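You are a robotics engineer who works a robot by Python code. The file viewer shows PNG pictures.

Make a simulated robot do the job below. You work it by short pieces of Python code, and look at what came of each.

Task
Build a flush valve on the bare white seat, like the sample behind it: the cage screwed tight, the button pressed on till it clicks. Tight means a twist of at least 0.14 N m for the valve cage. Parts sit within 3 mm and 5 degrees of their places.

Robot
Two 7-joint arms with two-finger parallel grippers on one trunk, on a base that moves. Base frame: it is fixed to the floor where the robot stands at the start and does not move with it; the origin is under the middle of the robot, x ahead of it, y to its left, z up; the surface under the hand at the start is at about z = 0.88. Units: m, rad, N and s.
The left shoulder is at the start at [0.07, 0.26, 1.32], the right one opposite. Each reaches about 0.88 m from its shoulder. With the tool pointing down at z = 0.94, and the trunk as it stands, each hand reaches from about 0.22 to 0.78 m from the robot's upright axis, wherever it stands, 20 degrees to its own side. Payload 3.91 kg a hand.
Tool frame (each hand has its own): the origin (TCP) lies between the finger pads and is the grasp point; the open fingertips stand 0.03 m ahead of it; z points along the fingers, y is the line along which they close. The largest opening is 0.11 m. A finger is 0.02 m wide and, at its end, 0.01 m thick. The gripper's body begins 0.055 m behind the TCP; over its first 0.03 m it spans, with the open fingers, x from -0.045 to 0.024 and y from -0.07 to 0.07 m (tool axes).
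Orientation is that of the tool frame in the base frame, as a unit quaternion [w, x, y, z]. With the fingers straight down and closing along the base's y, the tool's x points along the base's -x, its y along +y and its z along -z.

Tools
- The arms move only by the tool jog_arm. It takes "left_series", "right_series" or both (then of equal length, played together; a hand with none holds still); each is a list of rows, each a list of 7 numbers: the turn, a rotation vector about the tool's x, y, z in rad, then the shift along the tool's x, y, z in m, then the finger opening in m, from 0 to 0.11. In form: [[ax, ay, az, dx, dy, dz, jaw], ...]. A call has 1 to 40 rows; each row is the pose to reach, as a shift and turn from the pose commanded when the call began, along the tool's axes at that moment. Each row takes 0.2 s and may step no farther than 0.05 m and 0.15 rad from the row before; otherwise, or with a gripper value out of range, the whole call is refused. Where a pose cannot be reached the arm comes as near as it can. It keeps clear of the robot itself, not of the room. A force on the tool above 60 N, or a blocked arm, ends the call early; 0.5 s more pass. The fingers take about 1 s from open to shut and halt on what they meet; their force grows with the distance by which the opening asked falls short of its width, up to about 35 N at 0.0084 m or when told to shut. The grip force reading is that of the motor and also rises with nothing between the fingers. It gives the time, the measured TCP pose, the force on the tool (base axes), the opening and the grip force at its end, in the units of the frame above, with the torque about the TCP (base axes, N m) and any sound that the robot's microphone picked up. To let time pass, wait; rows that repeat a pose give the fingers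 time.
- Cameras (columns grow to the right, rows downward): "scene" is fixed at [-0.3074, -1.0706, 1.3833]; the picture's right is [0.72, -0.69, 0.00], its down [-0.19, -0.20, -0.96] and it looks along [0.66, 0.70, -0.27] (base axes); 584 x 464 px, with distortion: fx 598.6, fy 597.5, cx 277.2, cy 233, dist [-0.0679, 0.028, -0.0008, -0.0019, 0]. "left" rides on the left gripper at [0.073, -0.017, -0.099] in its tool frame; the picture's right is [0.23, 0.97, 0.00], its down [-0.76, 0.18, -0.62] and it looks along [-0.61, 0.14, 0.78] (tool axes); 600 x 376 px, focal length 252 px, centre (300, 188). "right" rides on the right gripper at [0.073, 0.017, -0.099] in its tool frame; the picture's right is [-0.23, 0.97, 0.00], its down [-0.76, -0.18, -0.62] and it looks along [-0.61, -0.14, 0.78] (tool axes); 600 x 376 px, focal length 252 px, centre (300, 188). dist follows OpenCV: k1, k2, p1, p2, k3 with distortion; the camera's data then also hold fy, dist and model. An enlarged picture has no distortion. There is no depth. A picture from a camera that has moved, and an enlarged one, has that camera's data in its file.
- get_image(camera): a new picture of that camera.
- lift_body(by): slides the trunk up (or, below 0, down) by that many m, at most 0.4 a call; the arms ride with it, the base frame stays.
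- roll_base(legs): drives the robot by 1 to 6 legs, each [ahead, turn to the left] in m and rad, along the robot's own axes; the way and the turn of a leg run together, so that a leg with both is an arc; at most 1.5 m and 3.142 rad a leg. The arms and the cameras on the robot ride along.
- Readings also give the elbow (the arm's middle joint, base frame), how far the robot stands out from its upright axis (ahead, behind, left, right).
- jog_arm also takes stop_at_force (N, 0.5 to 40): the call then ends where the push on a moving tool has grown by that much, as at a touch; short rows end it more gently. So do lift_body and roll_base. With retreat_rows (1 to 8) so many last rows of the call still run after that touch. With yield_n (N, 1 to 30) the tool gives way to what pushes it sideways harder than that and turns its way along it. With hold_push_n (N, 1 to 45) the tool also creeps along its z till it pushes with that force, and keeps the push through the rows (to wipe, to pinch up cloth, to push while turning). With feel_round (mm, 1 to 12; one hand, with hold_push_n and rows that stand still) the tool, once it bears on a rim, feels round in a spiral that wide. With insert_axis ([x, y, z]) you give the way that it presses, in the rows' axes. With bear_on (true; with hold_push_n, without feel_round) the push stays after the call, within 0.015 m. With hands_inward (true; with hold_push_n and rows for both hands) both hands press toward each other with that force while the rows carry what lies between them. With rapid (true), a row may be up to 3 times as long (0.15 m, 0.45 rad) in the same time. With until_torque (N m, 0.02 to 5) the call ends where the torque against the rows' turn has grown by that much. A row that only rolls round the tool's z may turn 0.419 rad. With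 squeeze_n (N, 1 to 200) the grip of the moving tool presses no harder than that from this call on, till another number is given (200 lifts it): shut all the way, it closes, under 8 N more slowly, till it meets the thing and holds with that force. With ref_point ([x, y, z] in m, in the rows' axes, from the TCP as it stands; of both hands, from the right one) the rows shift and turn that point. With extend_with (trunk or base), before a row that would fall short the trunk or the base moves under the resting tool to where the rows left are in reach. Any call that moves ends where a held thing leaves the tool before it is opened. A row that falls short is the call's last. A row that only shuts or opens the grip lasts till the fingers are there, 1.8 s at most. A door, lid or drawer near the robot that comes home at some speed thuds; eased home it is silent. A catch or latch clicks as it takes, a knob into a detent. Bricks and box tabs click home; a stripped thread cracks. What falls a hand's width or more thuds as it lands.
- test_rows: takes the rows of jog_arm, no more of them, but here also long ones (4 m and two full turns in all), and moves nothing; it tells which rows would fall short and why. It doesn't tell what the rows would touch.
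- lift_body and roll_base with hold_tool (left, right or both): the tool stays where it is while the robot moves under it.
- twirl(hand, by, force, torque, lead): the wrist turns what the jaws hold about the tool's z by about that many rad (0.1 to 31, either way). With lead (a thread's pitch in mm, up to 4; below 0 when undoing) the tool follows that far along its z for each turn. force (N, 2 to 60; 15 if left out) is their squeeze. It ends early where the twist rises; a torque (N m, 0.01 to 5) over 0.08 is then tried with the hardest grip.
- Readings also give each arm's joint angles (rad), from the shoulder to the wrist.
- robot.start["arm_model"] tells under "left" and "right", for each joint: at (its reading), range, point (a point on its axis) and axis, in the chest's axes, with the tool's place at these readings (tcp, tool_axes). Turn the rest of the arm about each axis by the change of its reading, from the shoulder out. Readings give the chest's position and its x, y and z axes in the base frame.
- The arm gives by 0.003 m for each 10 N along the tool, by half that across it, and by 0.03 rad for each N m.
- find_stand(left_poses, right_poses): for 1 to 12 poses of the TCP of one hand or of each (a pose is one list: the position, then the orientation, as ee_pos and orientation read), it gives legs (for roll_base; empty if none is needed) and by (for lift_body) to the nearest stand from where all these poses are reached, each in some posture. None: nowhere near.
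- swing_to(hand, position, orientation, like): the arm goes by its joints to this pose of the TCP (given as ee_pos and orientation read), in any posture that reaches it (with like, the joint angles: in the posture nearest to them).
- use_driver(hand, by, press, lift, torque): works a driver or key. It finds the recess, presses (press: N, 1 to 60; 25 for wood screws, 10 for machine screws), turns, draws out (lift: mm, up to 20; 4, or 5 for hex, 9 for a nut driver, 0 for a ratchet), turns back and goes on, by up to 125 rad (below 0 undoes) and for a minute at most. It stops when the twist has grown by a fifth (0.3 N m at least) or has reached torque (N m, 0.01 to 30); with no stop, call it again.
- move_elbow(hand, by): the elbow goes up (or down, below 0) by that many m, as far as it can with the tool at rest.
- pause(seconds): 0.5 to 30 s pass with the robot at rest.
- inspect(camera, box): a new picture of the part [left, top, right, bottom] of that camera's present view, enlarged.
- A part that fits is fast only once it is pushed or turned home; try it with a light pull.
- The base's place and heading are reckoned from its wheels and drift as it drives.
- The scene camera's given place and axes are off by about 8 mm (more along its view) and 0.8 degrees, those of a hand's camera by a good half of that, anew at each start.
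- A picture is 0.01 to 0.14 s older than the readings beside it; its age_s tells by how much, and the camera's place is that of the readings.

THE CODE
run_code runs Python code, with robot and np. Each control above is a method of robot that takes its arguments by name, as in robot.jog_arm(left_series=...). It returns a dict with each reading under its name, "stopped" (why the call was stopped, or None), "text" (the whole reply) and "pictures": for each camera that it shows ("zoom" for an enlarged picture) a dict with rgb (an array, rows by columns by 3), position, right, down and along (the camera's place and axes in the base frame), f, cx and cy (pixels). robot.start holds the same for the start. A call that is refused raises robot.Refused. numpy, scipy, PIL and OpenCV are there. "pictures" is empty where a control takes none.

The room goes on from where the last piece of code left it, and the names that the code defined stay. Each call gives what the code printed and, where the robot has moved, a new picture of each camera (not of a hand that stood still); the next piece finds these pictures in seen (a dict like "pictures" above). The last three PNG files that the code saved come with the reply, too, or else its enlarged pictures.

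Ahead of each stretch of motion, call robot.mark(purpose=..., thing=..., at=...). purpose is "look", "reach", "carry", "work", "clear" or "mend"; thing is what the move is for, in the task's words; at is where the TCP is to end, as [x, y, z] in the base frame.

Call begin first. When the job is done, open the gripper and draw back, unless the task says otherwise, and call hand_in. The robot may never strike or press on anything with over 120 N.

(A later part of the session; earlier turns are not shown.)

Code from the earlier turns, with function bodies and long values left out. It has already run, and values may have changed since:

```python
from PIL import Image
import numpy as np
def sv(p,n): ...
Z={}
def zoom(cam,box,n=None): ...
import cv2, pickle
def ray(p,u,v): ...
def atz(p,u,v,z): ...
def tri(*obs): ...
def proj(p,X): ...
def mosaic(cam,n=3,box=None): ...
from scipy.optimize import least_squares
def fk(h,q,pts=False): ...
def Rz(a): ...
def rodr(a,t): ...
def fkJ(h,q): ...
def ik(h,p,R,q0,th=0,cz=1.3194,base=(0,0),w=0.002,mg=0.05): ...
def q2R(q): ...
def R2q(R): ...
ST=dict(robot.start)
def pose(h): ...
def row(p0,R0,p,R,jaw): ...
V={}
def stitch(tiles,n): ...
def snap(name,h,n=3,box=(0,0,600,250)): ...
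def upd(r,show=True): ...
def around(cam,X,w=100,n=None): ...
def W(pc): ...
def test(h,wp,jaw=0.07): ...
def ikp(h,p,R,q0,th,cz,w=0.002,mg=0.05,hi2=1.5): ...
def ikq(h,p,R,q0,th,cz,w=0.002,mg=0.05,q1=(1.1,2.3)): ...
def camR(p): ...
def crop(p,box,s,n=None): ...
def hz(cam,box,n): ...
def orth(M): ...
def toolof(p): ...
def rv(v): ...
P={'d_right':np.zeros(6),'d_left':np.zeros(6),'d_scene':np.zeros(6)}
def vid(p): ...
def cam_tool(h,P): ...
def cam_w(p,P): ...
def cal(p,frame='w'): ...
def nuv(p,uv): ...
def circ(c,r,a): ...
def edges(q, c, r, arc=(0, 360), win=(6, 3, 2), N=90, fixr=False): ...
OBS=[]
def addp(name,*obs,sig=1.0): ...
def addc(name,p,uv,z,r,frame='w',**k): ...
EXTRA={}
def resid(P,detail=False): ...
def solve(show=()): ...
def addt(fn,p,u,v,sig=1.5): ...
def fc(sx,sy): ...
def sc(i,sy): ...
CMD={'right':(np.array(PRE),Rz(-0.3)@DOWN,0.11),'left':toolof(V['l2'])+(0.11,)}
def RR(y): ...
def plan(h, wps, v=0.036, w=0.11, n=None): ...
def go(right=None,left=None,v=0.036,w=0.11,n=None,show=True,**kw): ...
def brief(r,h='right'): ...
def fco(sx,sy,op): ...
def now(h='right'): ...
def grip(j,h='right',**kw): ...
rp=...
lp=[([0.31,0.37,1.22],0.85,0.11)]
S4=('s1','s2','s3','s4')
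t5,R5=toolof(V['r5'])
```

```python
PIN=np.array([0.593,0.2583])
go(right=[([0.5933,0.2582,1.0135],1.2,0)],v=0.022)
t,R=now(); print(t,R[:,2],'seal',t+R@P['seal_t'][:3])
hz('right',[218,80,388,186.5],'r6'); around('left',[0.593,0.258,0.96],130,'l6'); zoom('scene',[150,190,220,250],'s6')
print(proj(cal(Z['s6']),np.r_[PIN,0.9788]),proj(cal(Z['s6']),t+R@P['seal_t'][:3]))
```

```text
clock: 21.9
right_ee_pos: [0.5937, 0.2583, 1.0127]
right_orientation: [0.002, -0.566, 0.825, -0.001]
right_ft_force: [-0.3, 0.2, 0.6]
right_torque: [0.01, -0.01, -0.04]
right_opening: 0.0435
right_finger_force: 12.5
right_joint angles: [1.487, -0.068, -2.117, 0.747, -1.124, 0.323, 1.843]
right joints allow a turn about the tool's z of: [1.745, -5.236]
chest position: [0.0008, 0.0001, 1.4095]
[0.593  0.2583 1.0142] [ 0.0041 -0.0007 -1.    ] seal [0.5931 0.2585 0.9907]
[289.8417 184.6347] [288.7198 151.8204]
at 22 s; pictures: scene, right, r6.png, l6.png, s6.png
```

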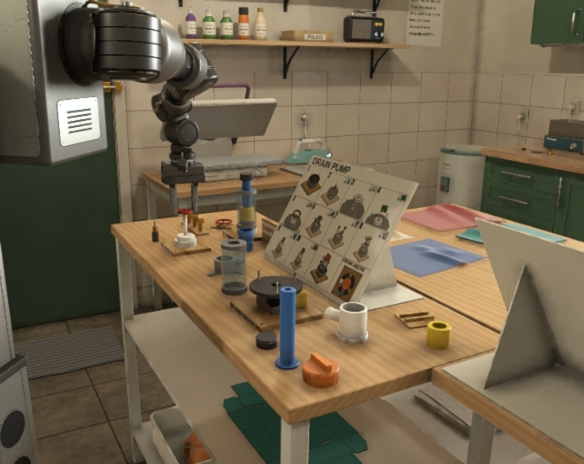

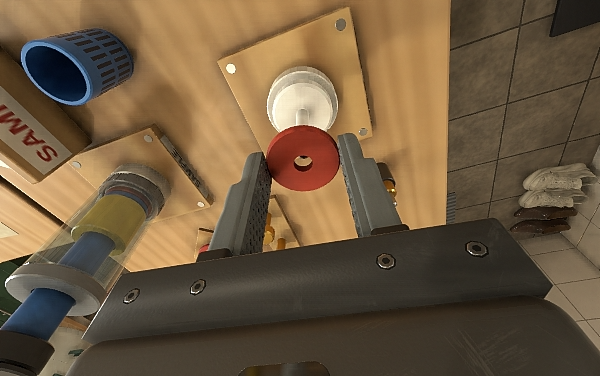

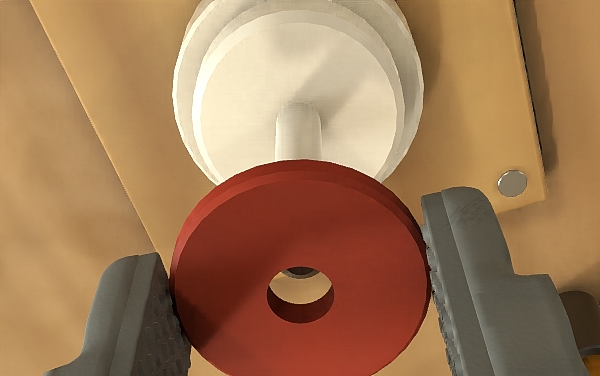

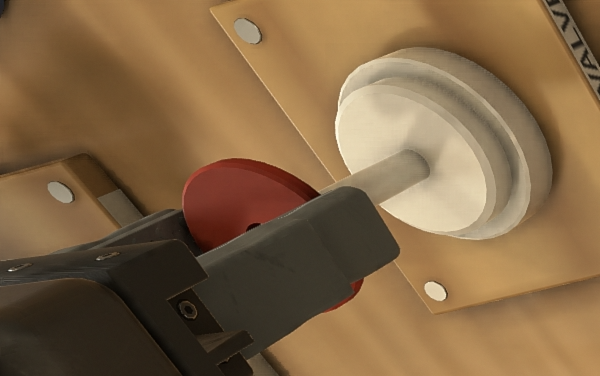

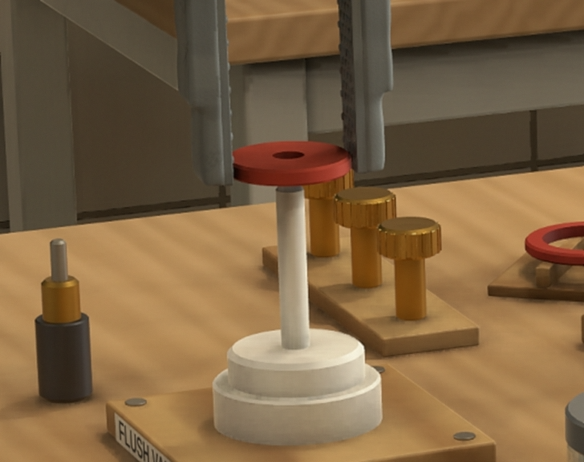

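```python
def blob(p,X,r=0.0035,**k):
    q=cal(p); c,r,E,txt=edges(q,X,r,win=(8,4,2),**k); u,v=proj(q,c); return (p,u,v),txt,r
def over(p,items,n,frame='w'):
    q=cal(p,frame); im=cv2.resize(p['rgb'],None,fx=2,fy=2,interpolation=cv2.INTER_CUBIC)
    for c,r in items:
        for u,v in proj(q,circ(c,r,np.linspace(0,2*np.pi,48,endpoint=False))): cv2.circle(im,(int(2*u),int(2*v)),1,(0,255,0),-1)
    Image.fromarray(im).save(n+'.png')
hz('right',[180,0,420,150.4],'r6b'); P[vid(Z['r6b'])]=np.zeros(6)
for k in('s1','s2','s3'):
    o,txt,rr=blob(Z['r6b'],P[k]); print(k,o[1:],txt,rr); addp(k,o)
VS=np.r_[[0.0012]*3,[0.0004]*3]
_res0=resid
def resid(P,detail=False):
    out=_res0(P,True)
    for k in P:
        if k.startswith('v_'): out[k]=P[k]/VS
    return out if detail else np.concatenate(list(out.values()))
for p in(Z['r5_pin'],Z['l5_seat'],Z['r6']): addc('seat',p,np.r_[PIN,0.9195],0,0.0223,win=(6,3,2))
EXTRA['seatc']=lambda P:(P['seat'][:2]-P['pin'][:2])/0.0001
def toolP(p,P):
    t,R=toolof(p); k=vid(p)
    return (t+P[k][3:],rv(P[k][:3])@R) if k in P else (t,R)
def tie(name,p,held):
    def f(P): t,R=toolP(p,P); return (P[name][:3]-t-R@P[held][:3])/0.0001
    EXTRA['tie'+name]=f
del EXTRA['sw5']; tie('sealw5',V['r5'],'seal_t')
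P['sealw6']=np.array([0.5931,0.2585,0.9907]); addp('sealw6',(Z['s6'],288,155)); tie('sealw6',Z['r6'],'seal_t')
solve(['d_right','seal_t','pin','seat','sealw6',vid(Z['r6']),vid(V['r5'])])
over(Z['r6'],[(P['pin'],0.0029),(P['pin']-[0,0,0.002],0.0048)],'o')
```

```text
s1 (np.float64(402.57545439129245), np.float64(62.261735097992926)) 88/90 rms 0.31 0.003821050932530139
s2 (np.float64(458.3541795650473), np.float64(331.0669180871249)) 72/90 rms 0.43 0.00376545450084793
s3 (np.float64(127.51432997483667), np.float64(171.5445535675118)) 90/90 rms 0.20 0.0037356804498598238
seat [0.5931 0.2582 0.9195] 0.0223 81/90 rms 0.29
seat [0.593  0.2585 0.9195] 0.02248 71/90 rms 0.37
seat [0.5931 0.2585 0.9195] 0.02244 62/90 rms 0.26
cost 31.9 bad {'priorleft': 3.2, '71_seat_left': 2.7}
d_right [-0.001  -0.0041  0.0041  0.0062 -0.0003 -0.0021] +- [0.0009 0.0014 0.0012 0.0005 0.0002 0.0012]
seal_t [-0.0003  0.      0.0237  0.0056] +- [0.0006 0.0001 0.0013 0.    ]
pin [0.5928 0.2582 0.9792] +- [0.0004 0.0005 0.0014]
seat [0.5928 0.2582 0.9197 0.0224] +- [0.0004 0.0005 0.0014 0.0001]
sealw6 [0.5932 0.2586 0.9901] +- [0.0004 0.0006 0.0014]
v_right_0.5500_0.1962_1.1128 [-0.0001 -0.0001  0.0002 -0.      0.     -0.0004] +- [0.0012 0.0012 0.0011 0.0003 0.0003 0.0004]
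v_right_0.5522_0.1902_1.1825 [ 0.0003  0.0007 -0.0001 -0.     -0.0001  0.0004] +- [0.0011 0.0011 0.0011 0.0003 0.0003 0.0004]
at 22 s; pictures: r6b.png, o.png
```

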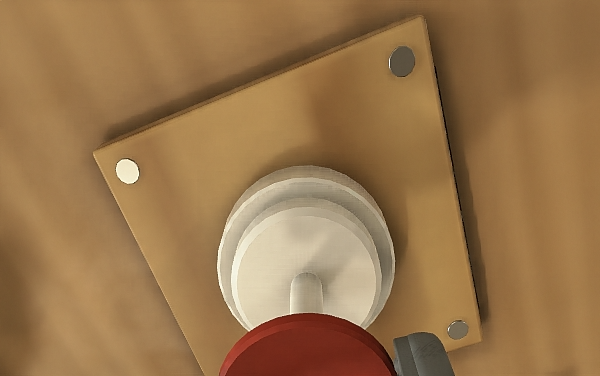

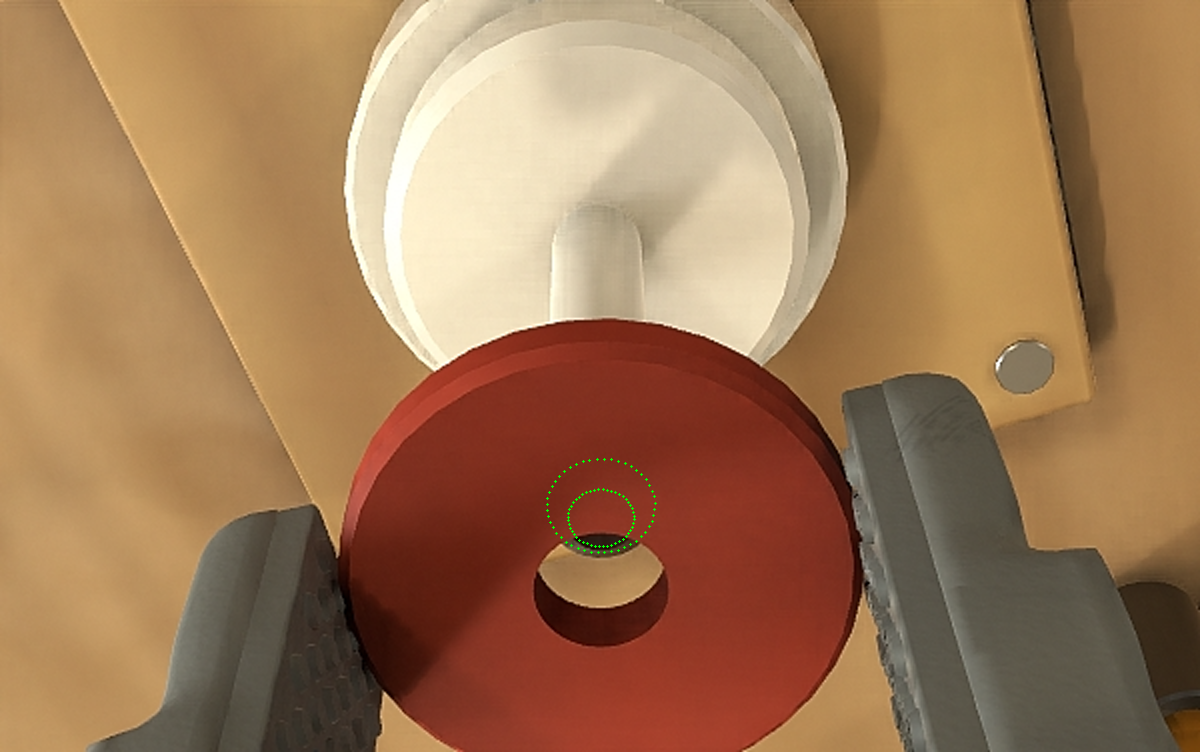

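```python
r=go(right=[([0.5930,0.2580,0.9485],1.2,0)],v=0.008,stop_at_force=4)
t,R=now(); print(t,R[:,2],'seal',t+R@P['seal_t'][:3])
hz('right',[190,80,420,224],'r7'); zoom('scene',[150,195,220,255],'s7')
```

```text
clock: 25.0
right_ee_pos: [0.5927, 0.2577, 0.9496]
right_orientation: [0.001, -0.566, 0.825, 0.0]
right_ft_force: [0.8, -0.3, 2.5]
right_torque: [0.0, 0.03, 0.02]
right_opening: 0.0435
right_finger_force: 12.9
right_joint angles: [1.337, -0.176, -2.258, 0.463, -1.031, 0.435, 1.773]
right joints allow a turn about the tool's z of: [1.396, -5.061]
chest position: [0.0003, -0.0, 1.4096]
[0.5909 0.2585 0.9501] [ 0.0024  0.0004 -1.    ] seal [0.591  0.2588 0.9264]
at 25 s; pictures: scene, right, r7.png, s7.png
```

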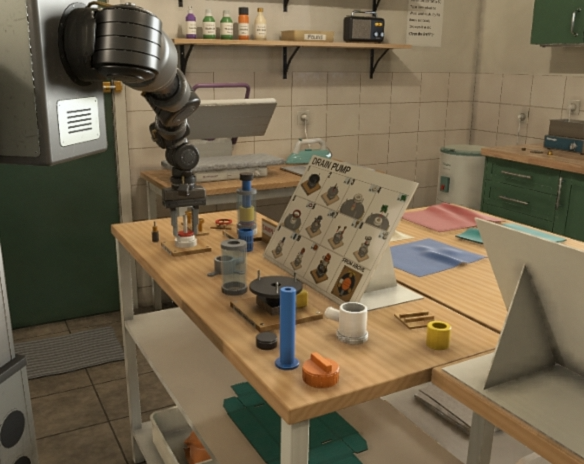

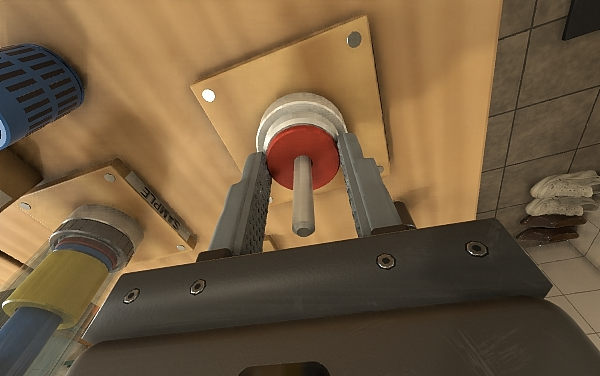

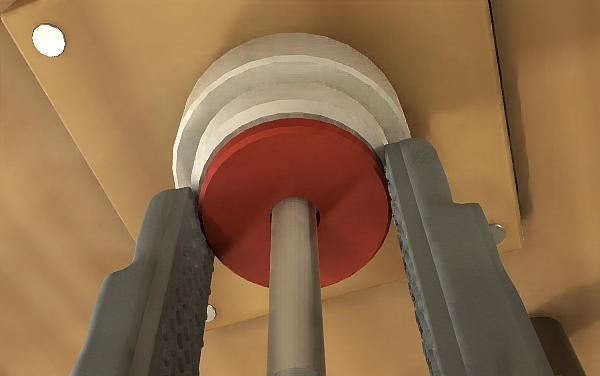

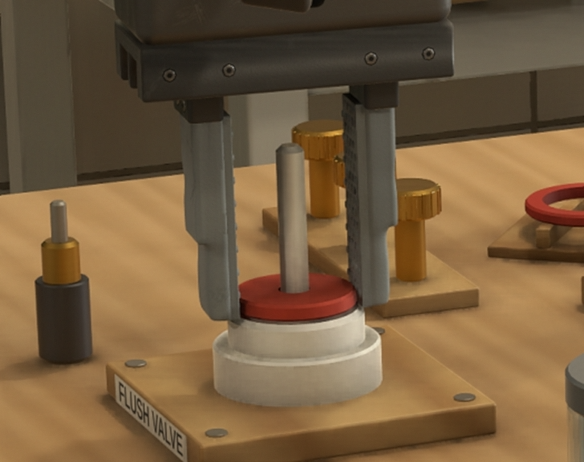

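```python
zoom('scene',[240,280,360,375],'s_tube'); zoom('scene',[195,232,277,297],'s_cage')
addc('tube_h',V['r1'],(983.5,70),1.025,0.0056)
addc('tube_h',Z['s_tube'],P['tube_h'][:3],0,0.0056,win=(10,5,3,2))
P[vid(Z['r7'])]=np.zeros(6)
o,txt,rr=blob(Z['r7'],P['s3']); addp('s3',o); print(o[1:],txt)
hz('right',[250,10,400,104],'r7b'); o,txt,rr=blob(Z['r7b'],P['s1']); addp('s1',o); print(o[1:],txt)
hz('right',[250,190,350,252.7],'r7c'); o,txt,rr=blob(Z['r7c'],atz(cal(Z['r7c']),(303.5-250)*6,(231.5-190)*6,0.979),0.0029); print(o[1:],txt,rr)
solve(['tube_h'])
q=cal(Z['sb']); print('tube',tri((cal(Z['sb']),139,129),(cal(V['r1']),983.5,70)),'button',tri((cal(Z['sb']),88,246),(cal(V['r1']),1137,48)))
sv(Z['s_tube'],'s_tube.png'); sv(Z['s_cage'],'s_cage.png')
```

```text
tube_h [ 0.3417 -0.4062  1.025 ] 0.00561 90/90 rms 0.14
numpy/_core/fromnumeric.py:3860: RuntimeWarning: Mean of empty slice.
  return _methods._mean(a, axis=axis, dtype=dtype,
numpy/_core/_methods.py:144: RuntimeWarning: invalid value encountered in scalar divide
  ret = ret.dtype.type(ret / rcount)
tube_h [135.5563 142.4337   1.025 ] 196.6897 0/90 rms nan
(np.float64(48.763738958141175), np.float64(40.92977045402881)) 90/90 rms 0.32
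(np.float64(418.6957704121064), np.float64(120.31949430189093)) 79/90 rms 0.44
(np.float64(322.39305417317547), np.float64(254.94282752138366)) 81/90 rms 0.34 0.0030401820810654024
cost 36.6 bad {'priorleft': 3.2, 'v_right_0.5481_0.1962_1.0487': 2.9, '71_seat_left': 2.7}
tube_h [ 0.3386 -0.4081  1.051   0.0051] +- [0.0005 0.0004 0.0001 0.0001]
tube (array([ 0.3418, -0.4056,  1.0204]), [0.0005, 0.0005]) button (array([ 0.3645, -0.3281,  0.8965]), [0.0001, 0.0001])
at 25 s; pictures: r7c.png, s_tube.png, s_cage.png
```

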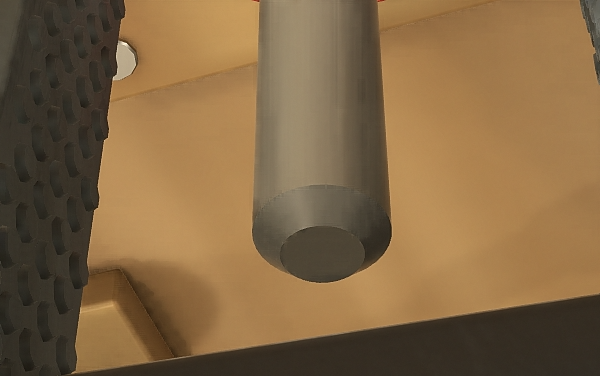

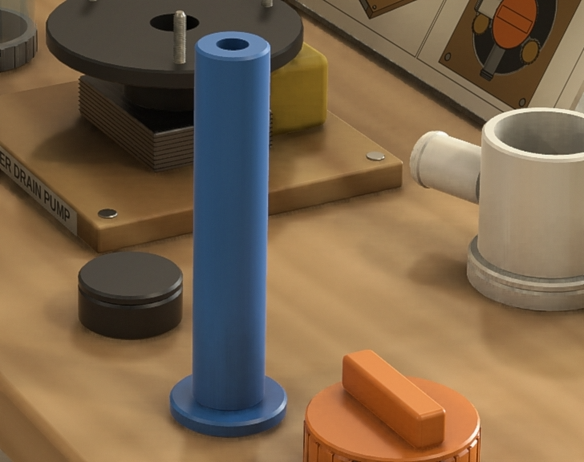

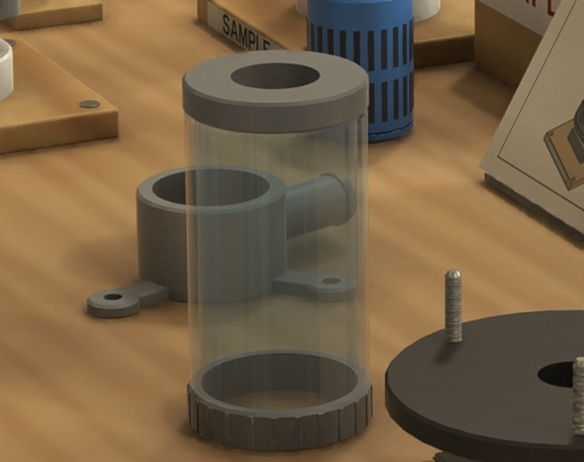

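```python
OBS[:]=[x for x in OBS if not (x[1]=='tube_h' and x[2] is Z['s_tube'])]
addp('pin',o); P['tube_h']=np.array([0.3418,-0.4056,1.02,0.0056]); addp('tube_h',(Z['s_tube'],233,43.5))
addp('button',(Z['s_tube'],130.5,273.5),(V['r1'],1137,48),sig=2)
VS=np.r_[[0.0018]*3,[0.0006]*3]
solve(['d_right','tube_h','button','pin','seat','seal_t']+[k for k in P if k.startswith('v_')])
print('cage top',atz(cal(Z['s_cage']),275,76,0.993),'bottom',atz(cal(Z['s_cage']),280,414,0.88),atz(cal(V['r1']),1636,200,0.894))
print('tube foot',proj(cal(Z['s_tube']),[0.3418,-0.4056,0.885]))
for yaw in (0,0.3):
    wp=[([0.593,0.258,1.03],1.2),([0.575,-0.05,1.09],0.9),([0.52,-0.27,1.10],0.4),([0.37,-0.40,1.085],yaw),([0.342,-0.406,1.07],yaw),([0.342,-0.406,1.005],yaw),([0.35,-0.41,1.05],yaw),([0.44,-0.38,1.11],0.3),([0.54,-0.24,1.14],0.5),([0.585,-0.05,1.16],0.9),([0.593,0.258,1.15],1.2),([0.593,0.258,1.05],1.2)]
    print(test('right',wp))
```

```text
cost 32.2 bad {'priorleft': 3.1, '71_seat_left': 2.7}
d_right [-0.0014 -0.0032  0.0035  0.0061 -0.0004 -0.0021] +- [0.001  0.0017 0.0012 0.0005 0.0002 0.0012]
tube_h [ 0.3423 -0.4059  1.0201  0.0057] +- [0.0007 0.0006 0.0021 0.0001]
button [ 0.3644 -0.3289  0.8984] +- [0.0011 0.0011 0.0021]
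pin [0.5923 0.2582 0.9794] +- [0.0005 0.0006 0.0013]
seat [0.5923 0.2582 0.9199 0.0223] +- [0.0005 0.0006 0.0014 0.0001]
seal_t [-0.0003  0.      0.0237  0.0056] +- [0.0006 0.0001 0.0013 0.    ]
v_right_0.3138_-0.4265_1.3038 [-0.0012 -0.0011 -0.0005  0.0002 -0.0003  0.0002] +- [0.0016 0.0015 0.0014 0.0005 0.0005 0.0006]
v_right_0.5538_-0.4275_1.1187 [-0.0001 -0.     -0.0004 -0.0001 -0.0003 -0.    ] +- [0.0016 0.0016 0.0013 0.0004 0.0004 0.0004]
v_right_0.6014_-0.4119_1.0397 [ 0.0006  0.0001  0.0002 -0.0001  0.0007  0.    ] +- [0.0016 0.0016 0.0013 0.0005 0.0005 0.0004]
v_right_0.5522_0.1902_1.1825 [ 0.0007  0.0014 -0.0002 -0.0004 -0.      0.0005] +- [0.0015 0.0016 0.0016 0.0004 0.0004 0.0005]
v_left_0.3459_0.1722_1.3686 [ 0.0003  0.0001  0.0009 -0.0001  0.0002  0.0001] +- [0.0014 0.0014 0.0016 0.0005 0.0005 0.0006]
v_left_0.2739_0.3027_1.3177 [ 0.0003  0.0003 -0.0006  0.0001 -0.     -0.0001] +- [0.0015 0.0013 0.0015 0.0005 0.0005 0.0005]
v_right_0.5500_0.1962_1.1128 [-0.0001  0.0002  0.0002 -0.0005  0.0001 -0.0005] +- [0.0017 0.0017 0.0016 0.0004 0.0004 0.0005]
v_right_0.5481_0.1962_1.0487 [-0.0001 -0.0003  0.0002  0.0011 -0.0003 -0.    ] +- [0.0017 0.0015 0.0016 0.0004 0.0004 0.0004]
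cage top [ 0.4958 -0.073   0.993 ] bottom [ 0.4948 -0.0745  0.88  ] [ 0.4877 -0.0828  0.894 ]
tube foot [226.7439 397.5683]
right hand would fall short: row 11, 12 (row 11: joint 1, 2 at its end (1 is at the shoulder); short by 0.221 m and 0.209 rad; another posture of the arm reaches the last pose; with extend_with the robot looks for a place from which the rows are in reach)
right hand would fall short: row 11, 12 (row 11: joint 1, 2 at its end (1 is at the shoulder); short by 0.221 m and 0.209 rad; another posture of the arm reaches the last pose; with extend_with the robot looks for a place from which the rows are in reach)
at 25 s; pictures: scene
```

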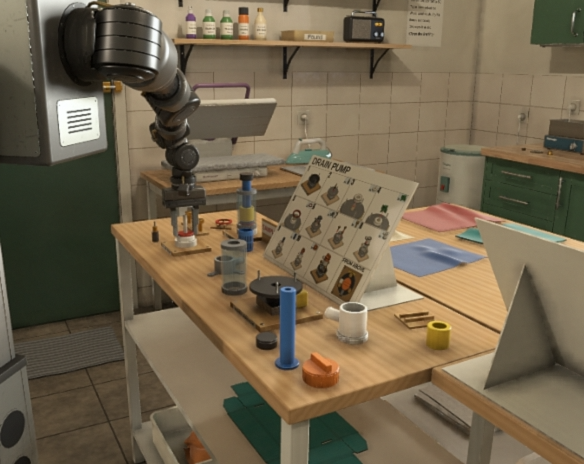

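```python
print('stud',tri((cal(Z['s_cage']),453,272),(cal(V['r1']),1512,259)),'housing',tri((cal(Z['sb']),297,173),(cal(V['r1']),1005,410)))
for zt in (1.08,1.10):
  for mid in ([([0.44,-0.39,zt-0.015],0.3),([0.55,-0.27,zt],0.5),([0.61,-0.07,zt+0.01],0.9)],[([0.46,-0.40,zt-0.01],0.3),([0.58,-0.30,zt],0.5),([0.63,-0.07,zt+0.01],0.9)],[([0.43,-0.35,zt-0.01],0.3),([0.52,-0.23,zt],0.5),([0.60,-0.07,zt+0.01],0.9)]):
    wp=[([0.593,0.258,1.03],1.2),([0.59,-0.05,1.06],0.9),([0.52,-0.29,1.07],0.4),([0.37,-0.40,1.075],0.2),([0.342,-0.406,1.065],0.2),([0.342,-0.406,0.985],0.2),([0.35,-0.407,1.03],0.2)]+mid+[([0.593,0.258,1.13],1.2),([0.593,0.258,1.03],1.2)]
    print(zt,mid[1],test('right',wp))
```

```text
stud (array([ 0.4717, -0.1854,  0.9634]), [0.0001, 0.0001]) housing (array([ 0.5046, -0.4137,  0.9435]), [0.0004, 0.0004])
1.08 ([0.55, -0.27, 1.08], 0.5) every row is in reach
1.08 ([0.58, -0.3, 1.08], 0.5) every row is in reach
1.08 ([0.52, -0.23, 1.08], 0.5) every row is in reach
1.1 ([0.55, -0.27, 1.1], 0.5) every row is in reach
1.1 ([0.58, -0.3, 1.1], 0.5) every row is in reach
1.1 ([0.52, -0.23, 1.1], 0.5) every row is in reach
at 25 s; pictures: scene
```

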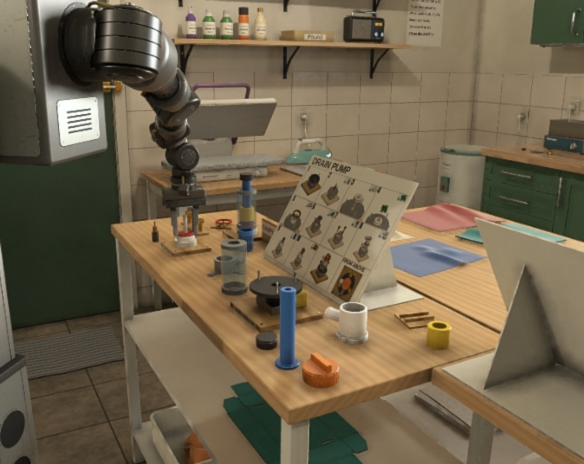

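```python
robot.mark(purpose='clear',thing='red seal',at=[0.593,0.258,1.03])
r=upd(robot.jog_arm(right_series=[[0,0,0,0,0,-0.0012,0.06]]),False)
CMD['right']=(CMD['right'][0]+[0,0,0.0012],CMD['right'][1],0.06); print(r['right_opening'],r['right_ee_pos'])
robot.mark(purpose='reach',thing='blue tube',at=[0.342,-0.406,0.985])
r=go(right=[([0.593,0.258,1.03],1.2,0.06),([0.59,-0.05,1.065],0.9,0.06),([0.52,-0.29,1.075],0.4,0.06),([0.3425,-0.406,1.072],0.2,0.06)])
snap('r8','right'); around('right',P['tube_h'][:3]-[0,0,0.03],260,'r8_tube'); around('right',P['button'],120,'r8_button'); around('left',[0.593,0.258,0.95],130,'l8')
```

```text
0.0599 [0.5926, 0.2579, 0.9492]
clock: 31.5
right_ee_pos: [0.3432, -0.4061, 1.0727]
right_orientation: [0.0, -0.101, 0.995, 0.0]
right_ft_force: [-0.2, 0.1, -0.2]
right_torque: [0.0, 0.0, 0.02]
right_opening: 0.0599
right_finger_force: 0.2
right_joint angles: [1.34, 2.206, -1.923, 2.452, -1.101, -0.312, 2.075]
right joints allow a turn about the tool's z of: [0.873, -5.061]
chest position: [0.001, 0.0004, 1.4085]
at 32 s; pictures: scene, right, r8_tube.png, r8_button.png, l8.png
```

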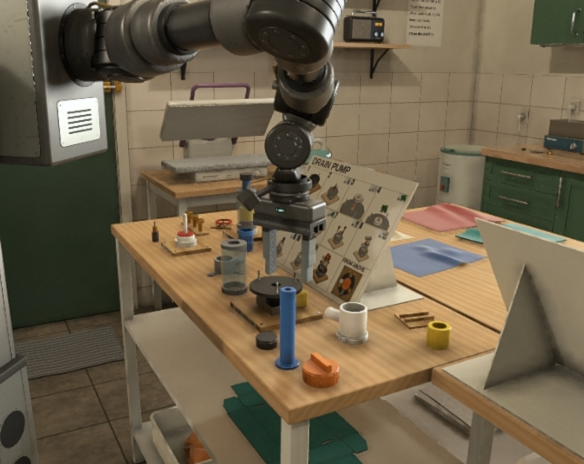

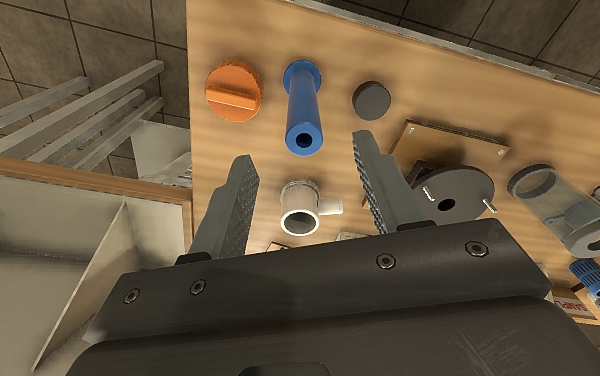

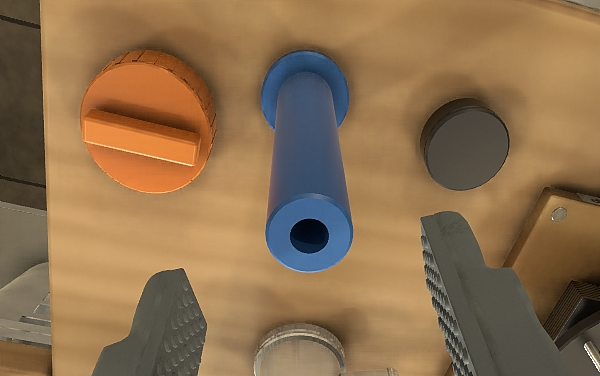

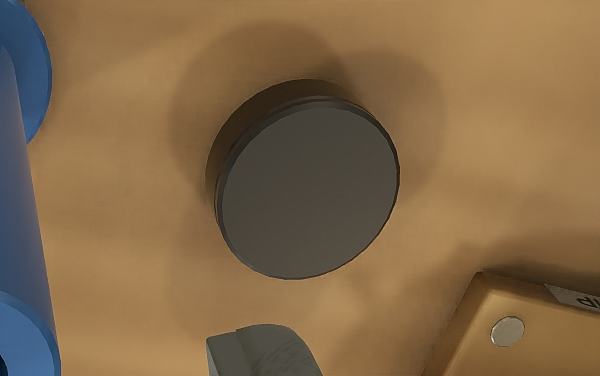

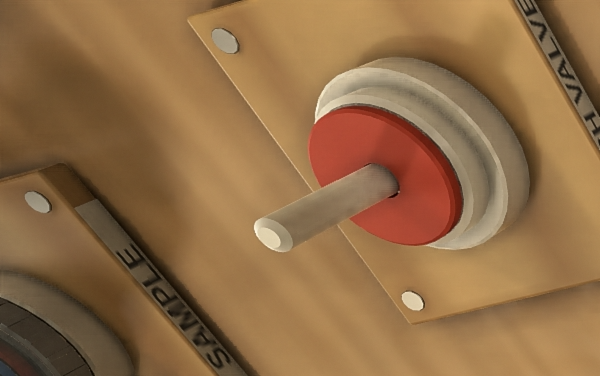

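```python
P[vid(V['r8'])]=np.zeros(6)
addc('tube_h',Z['r8_tube'],(309,236),1.02,0.0057)
c,rr,E,txt=edges(cal(Z['r8_button']),atz(cal(Z['r8_button']),309,195,0.898),0.017,win=(8,4,2)); print(c,rr,txt)
addp('button',(Z['r8_button'],*proj(cal(Z['r8_button']),c)))
around('right',[0.342,-0.406,0.885],100,'r8_fl')
solve(['d_right','tube_h','button'])
print('flange',edges(cal(Z['r8_fl']),np.r_[P['tube_h'][:2],0.8805],0.0205,arc=(100,260),win=(8,4,2))[:2])
print('tube outer',edges(cal(Z['r8_tube']),P['tube_h'][:3]-[0,0,0.001],0.013,arc=(-100,100),win=(6,3,2))[:2])
t,R=toolP(V['r8'],P); print(t,R[:,2],'in tool',R.T@(P['tube_h'][:3]-t))
back=[([0.35,-0.407,1.03],0.2),([0.44,-0.39,1.075],0.3),([0.55,-0.27,1.095],0.5),([0.61,-0.07,1.115],0.9),([0.593,0.258,1.125],1.2),([0.593,0.258,1.03],1.2)]
print(test('right',[([0.342,-0.406,0.985],0.2)]+back))
```

```text
tube_h [ 0.34   -0.4048  1.02  ] 0.00571 90/90 rms 0.21
[ 0.3627 -0.3273  0.898 ] 0.01901463429138471 59/90 rms 0.22
cost 36.4 bad {'priorleft': 3.2, '71_seat_left': 2.7}
d_right [-0.0011 -0.0033  0.004   0.0061 -0.0003 -0.0022] +- [0.001  0.0017 0.0012 0.0005 0.0002 0.0012]
tube_h [ 0.3421 -0.4054  1.0184  0.0058] +- [0.0007 0.0004 0.0017 0.0001]
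button [ 0.3644 -0.3276  0.8968] +- [0.0009 0.0008 0.002 ]
flange (array([ 0.3424, -0.4054,  0.8805]), np.float64(0.021282167596228602))
tube outer (array([ 0.3421, -0.4054,  1.0174]), np.float64(0.013096953737692962))
[ 0.3405 -0.4065  1.0726] [ 0.0031  0.0009 -1.    ] in tool [-0.0015  0.0008  0.0542]
every row is in reach
at 32 s; pictures: scene, r8_fl.png
```

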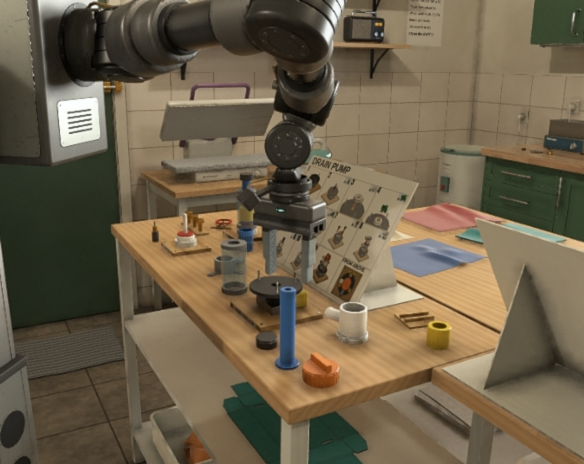

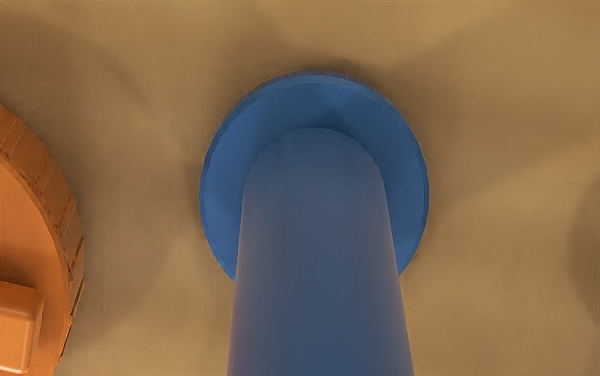

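```python
go(right=[([0.3436,-0.405,1.04],0.2,0.05),([0.3436,-0.405,0.99],0.2,0.038)],v=0.025,show=False)
print(now()[0],ST['right_ee_pos'])
grip(0.0,squeeze_n=22)
hz('right',[140,65,460,265.5],'r9'); around('right',[0.342,-0.4054,0.885],100,'r9_fl'); zoom('scene',[210,250,370,377],'s9')
t,R=now(); print(t,R[:,2]); print('flange',edges(cal(Z['r9_fl']),np.r_[P['tube_h'][:2],0.8805],0.0213,arc=(100,260),win=(8,4,2))[:2])
```

```text
[ 0.3427 -0.4063  0.9901] [0.3434, -0.4055, 0.9902]
clock: 34.0
right_ee_pos: [0.3433, -0.4054, 0.9899]
right_orientation: [-0.001, -0.1, 0.995, 0.001]
right_ft_force: [-1.5, 0.1, 0.9]
right_mean force: [-0.13, 0.03, 0.02]
right_torque: [-0.03, 0.02, -0.02]
right_opening: 0.0248
right_finger_force: 21.6
right_joint angles: [1.536, 2.11, -2.342, 2.272, -0.895, -0.464, 1.92]
right joints allow a turn about the tool's z of: [1.047, -4.887]
chest position: [-0.0002, -0.0006, 1.4078]
[ 0.3425 -0.4062  0.9898] [-0.0022  0.0028 -1.    ]
flange (array([ 0.3415, -0.406 ,  0.8805]), np.float64(0.020854118651921195))
at 34 s; pictures: scene, right, r9.png, r9_fl.png, s9.png
```

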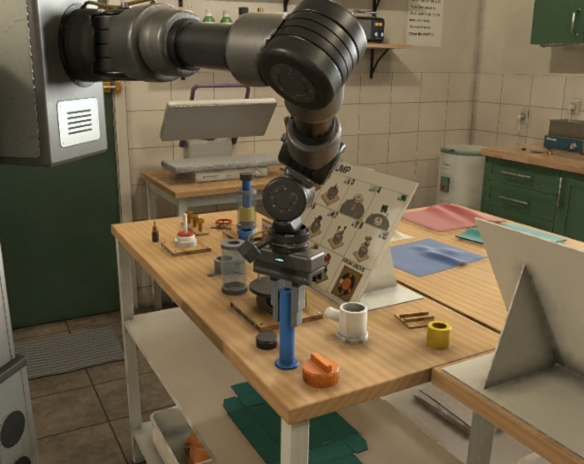

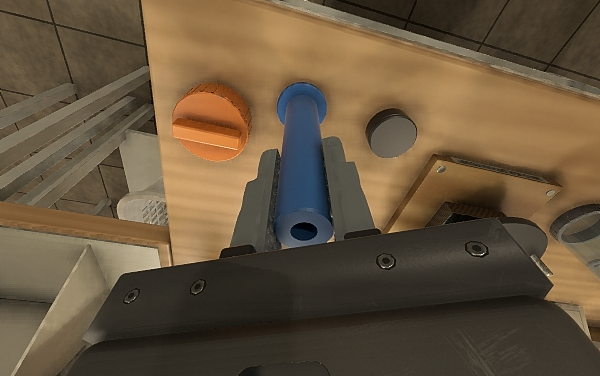

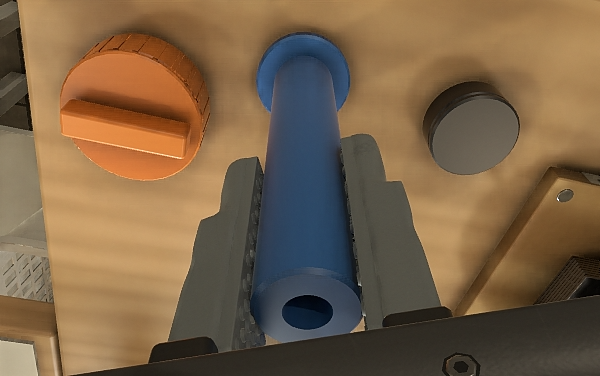

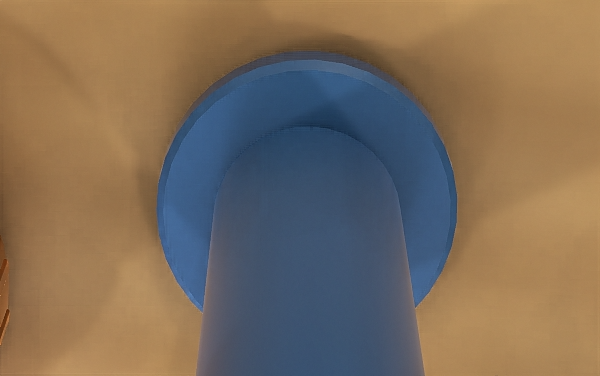

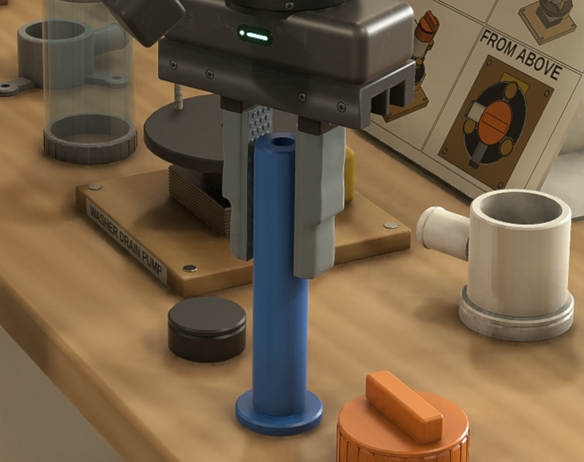

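```python
robot.mark(purpose='carry',thing='blue tube',at=[0.593,0.258,1.037])
r=go(right=[([0.348,-0.405,1.03],0.2,0),([0.44,-0.385,1.078],0.3,0),([0.55,-0.27,1.097],0.5,0),([0.605,-0.07,1.118],0.9,0),([0.594,0.23,1.118],1.18,0),([0.593,0.2582,1.10],1.2,0)])
hz('right',[210,30,400,149],'r10'); around('left',[0.593,0.258,0.97],130,'l10'); zoom('scene',[135,170,235,250],'s10'); print(now())
```

```text
clock: 39.7
right_ee_pos: [0.5916, 0.258, 1.1012]
right_orientation: [-0.001, -0.565, 0.825, 0.0]
right_ft_force: [0.6, -1.0, -0.7]
right_torque: [0.01, -0.02, 0.0]
right_opening: 0.0248
right_finger_force: 21.2
right_joint angles: [1.662, -0.007, -2.066, 0.932, -1.213, 0.363, 1.915]
right joints allow a turn about the tool's z of: [1.222, -5.236]
chest position: [-0.0, -0.0008, 1.408]
(array([0.5919, 0.2579, 1.1003]), array([[-0.3602, -0.9329, -0.0016],
       [-0.9329,  0.3602,  0.0015],
       [-0.0008,  0.002 , -1.    ]]))
at 40 s; pictures: scene, right, r10.png, l10.png, s10.png
```

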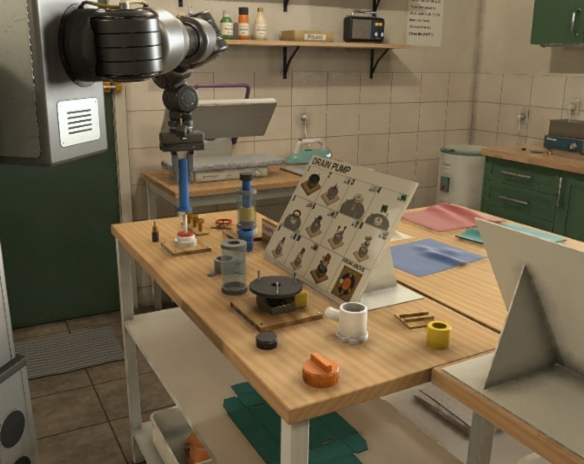

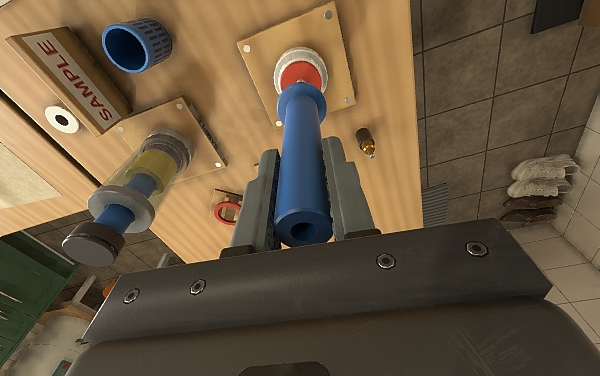

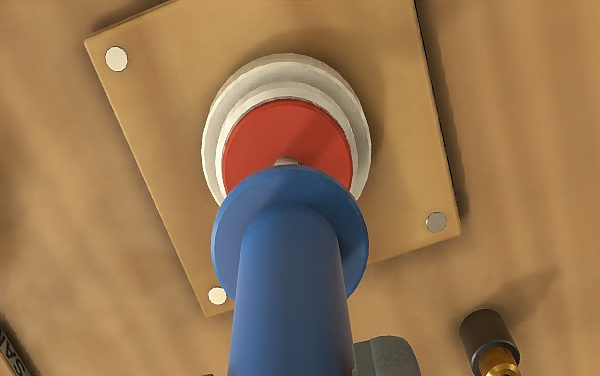

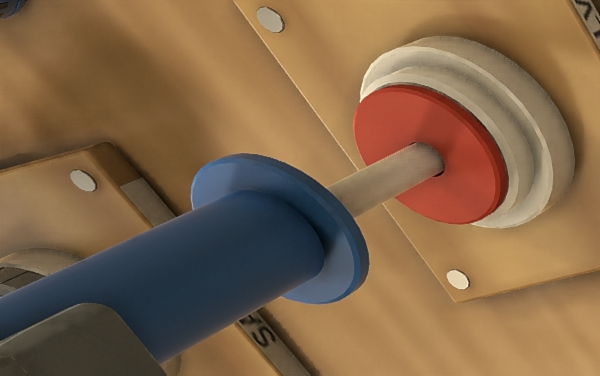

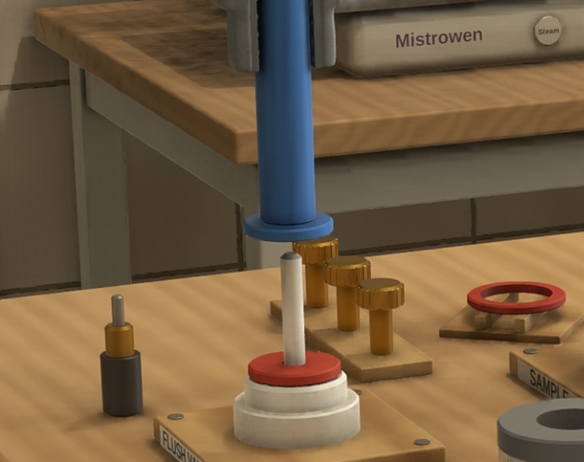

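```python
def reloc(p,names):
    k=vid(p); P.setdefault(k,np.zeros(6)); obs=[]
    for n in names:
        o,txt,rr=blob(p,P[n],0.00375); print(' ',n,np.round(o[1:],1),txt); obs.append((n,nuv(p,o[1:])[0]))
    def f(x):
        Q=dict(P); Q[k]=x; o,R=cam_w(p,Q); e=[x/VS]
        for n,d in obs: y=R.T@(P[n][:3]-o); e.append((y[:2]/y[2]-d[:2])/0.0004)
        return np.concatenate(e)
    s=least_squares(f,np.zeros(6),x_scale=1e-3); P[k]=s.x; print('  reloc',s.x,round(s.cost,1))
reloc(Z['r10'],['s2','s3','s4']); reloc(Z['l10'],['s3','s4'])
for z in (0.988,0.990,0.992):
    print(z,[edges(cal(p),np.r_[P['pin'][:2],z],0.021,arc=(100,260),win=(8,4,2))[:2] for p in (Z['r10'],Z['l10'])])
print(P['pin'],proj(cal(Z['s10']),P['pin']),proj(cal(Z['s10']),np.r_[P['pin'][:2],0.990]))
t,R=toolP(Z['r10'],P); print(t,R[:,2])
over(Z['s10'],[(np.r_[P['pin'][:2],0.990],0.021)],'o')
```

```text
s2 [436.4 222.5] 82/90 rms 0.29
  s3 [116.5  59.2] 90/90 rms 0.18
  s4 [217.5 296. ] 90/90 rms 0.26
  reloc [ 0.0008  0.0002 -0.0016  0.0003  0.0004 -0.0003] 2.1
  s3 [269.6  20. ] 89/90 rms 0.23
  s4 [457.7 279.8] 90/90 rms 0.21
  reloc [-0.0001 -0.0006  0.     -0.0001  0.      0.0003] 0.7
0.988 [(array([0.5923, 0.2588, 0.988 ]), np.float64(0.02117421357995535)), (array([0.5947, 0.2578, 0.988 ]), np.float64(0.021063812874508172))]
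0.99 [(array([0.5919, 0.2581, 0.99  ]), np.float64(0.0209606702600131)), (array([0.5928, 0.258 , 0.99  ]), np.float64(0.020923381100392626))]
0.992 [(array([0.5915, 0.2575, 0.992 ]), np.float64(0.020735361660429063)), (array([0.5908, 0.2582, 0.992 ]), np.float64(0.020792240203781655))]
[0.5922 0.2582 0.9795] [290.4789 253.7949] [289.7549 232.2296]
[0.5922 0.2583 1.1   ] [-0.0018  0.0023 -1.    ]
at 40 s; pictures: o.png
```

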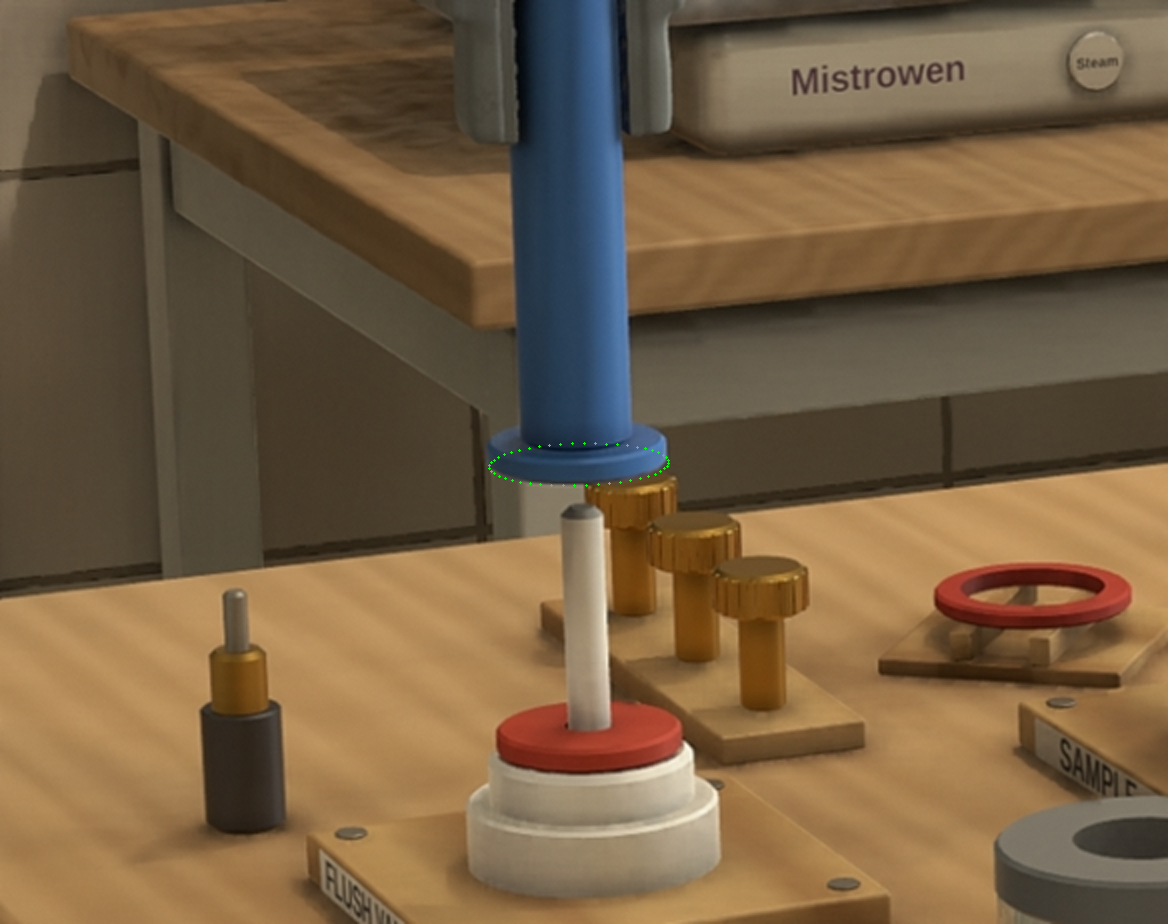

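```python
r=go(right=[([0.5934,0.2585,1.094],1.2,0),([0.5934,0.2585,1.035],1.2,0)],v=0.008,stop_at_force=4)
hz('right',[190,50,420,194],'r11'); zoom('scene',[135,170,235,250],'s11'); around('left',[0.593,0.258,0.95],130,'l11'); print(now())
```

```text
clock: 42.9
right_ee_pos: [0.5936, 0.2589, 1.0369]
right_orientation: [-0.001, -0.564, 0.825, 0.0]
right_ft_force: [0.2, 0.3, -0.8]
right_torque: [-0.02, -0.02, 0.01]
right_opening: 0.0248
right_finger_force: 21.0
right_joint angles: [1.55, -0.049, -2.145, 0.826, -1.112, 0.361, 1.897]
right joints allow a turn about the tool's z of: [1.571, -5.236]
chest position: [-0.0001, -0.0004, 1.4078]
(array([0.5943, 0.2575, 1.0349]), array([[-0.3619, -0.9322, -0.0017],
       [-0.9322,  0.3619,  0.0014],
       [-0.0007,  0.0021, -1.    ]]))
at 43 s; pictures: scene, right, r11.png, s11.png, l11.png
```

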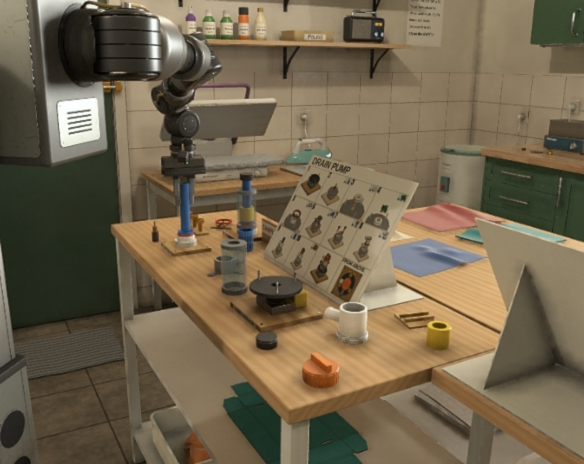

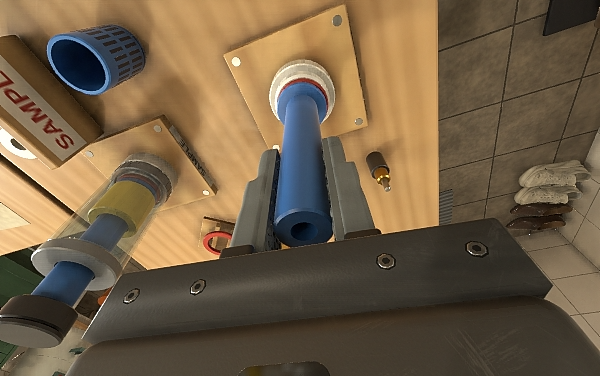

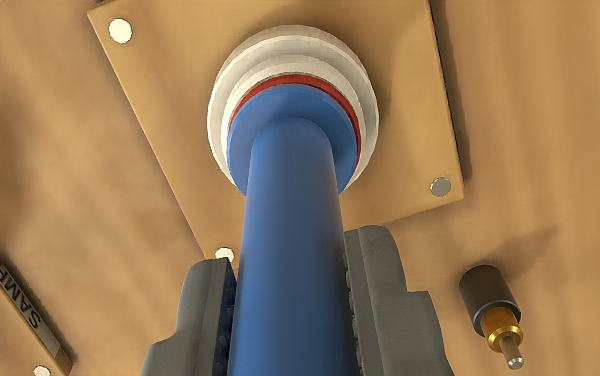

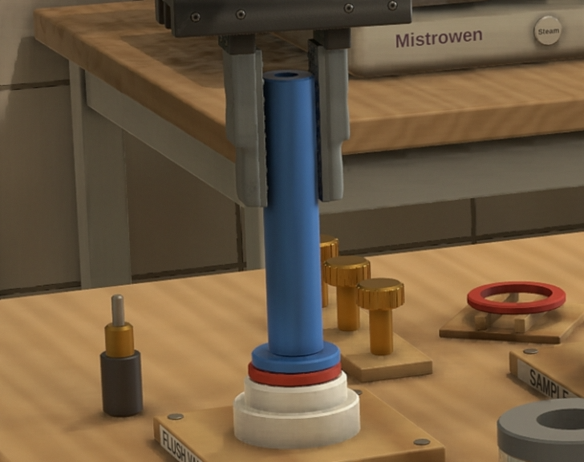

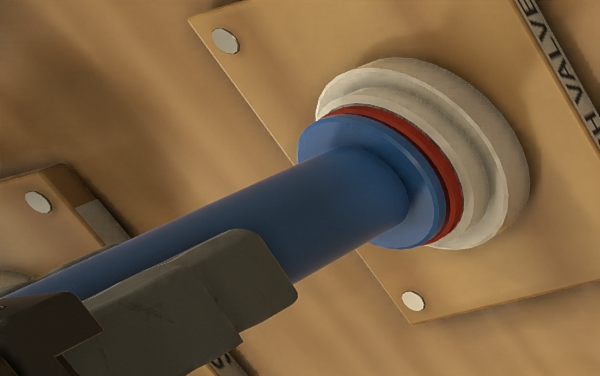

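```python
FL=P['float_h'][:3].copy(); print(FL)
fp=[([0.5934,0.2585,1.112],1.2,0.055),([0.585,-0.05,1.085],0.9,0.062),([0.56,-0.29,1.055],0.35,0.062),([0.58,-0.48,1.02],-0.2,0.062),([FL[0]+0.0008,FL[1]+0.0008,0.963],-0.27,0.062)]
print(test('right',fp+[([FL[0],FL[1],0.94],-0.27),([0.58,-0.48,1.03],-0.2),([0.56,-0.29,1.065],0.35),([0.59,-0.05,1.10],0.9),([0.593,0.258,1.135],1.2),([0.593,0.258,1.01],1.2)]))
robot.mark(purpose='clear',thing='blue tube',at=[0.593,0.258,1.112])
r=upd(robot.jog_arm(right_series=[[0,0,0,0,0,0,0.045]]),False); CMD['right']=CMD['right'][:2]+(0.045,)
robot.mark(purpose='reach',thing='yellow float',at=[float(FL[0]),float(FL[1]),0.94])
r=go(right=fp)
around('right',FL,200,'r12'); zoom('scene',[370,190,560,360],'s12'); around('left',[0.593,0.258,0.99],170,'l12'); print(now())
```

```text
[ 0.5976 -0.5428  0.9203]
every row is in reach
clock: 49.5
right_ee_pos: [0.5989, -0.5426, 0.963]
right_orientation: [0.0, 0.133, 0.991, 0.001]
right_ft_force: [0.5, -0.1, -0.2]
right_torque: [-0.01, 0.0, 0.03]
right_opening: 0.0611
right_finger_force: 0.1
right_joint angles: [1.477, 1.555, -2.367, 1.169, -0.721, 0.309, 2.154]
right joints allow a turn about the tool's z of: [0.698, -5.061]
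chest position: [-0.0, 0.0001, 1.4095]
(array([ 0.5964, -0.5435,  0.9636]), array([[-0.9645,  0.2642,  0.0006],
       [ 0.2642,  0.9645,  0.0034],
       [ 0.0003,  0.0034, -1.    ]]))
at 50 s; pictures: scene, right, r12.png, s12.png, l12.png
```

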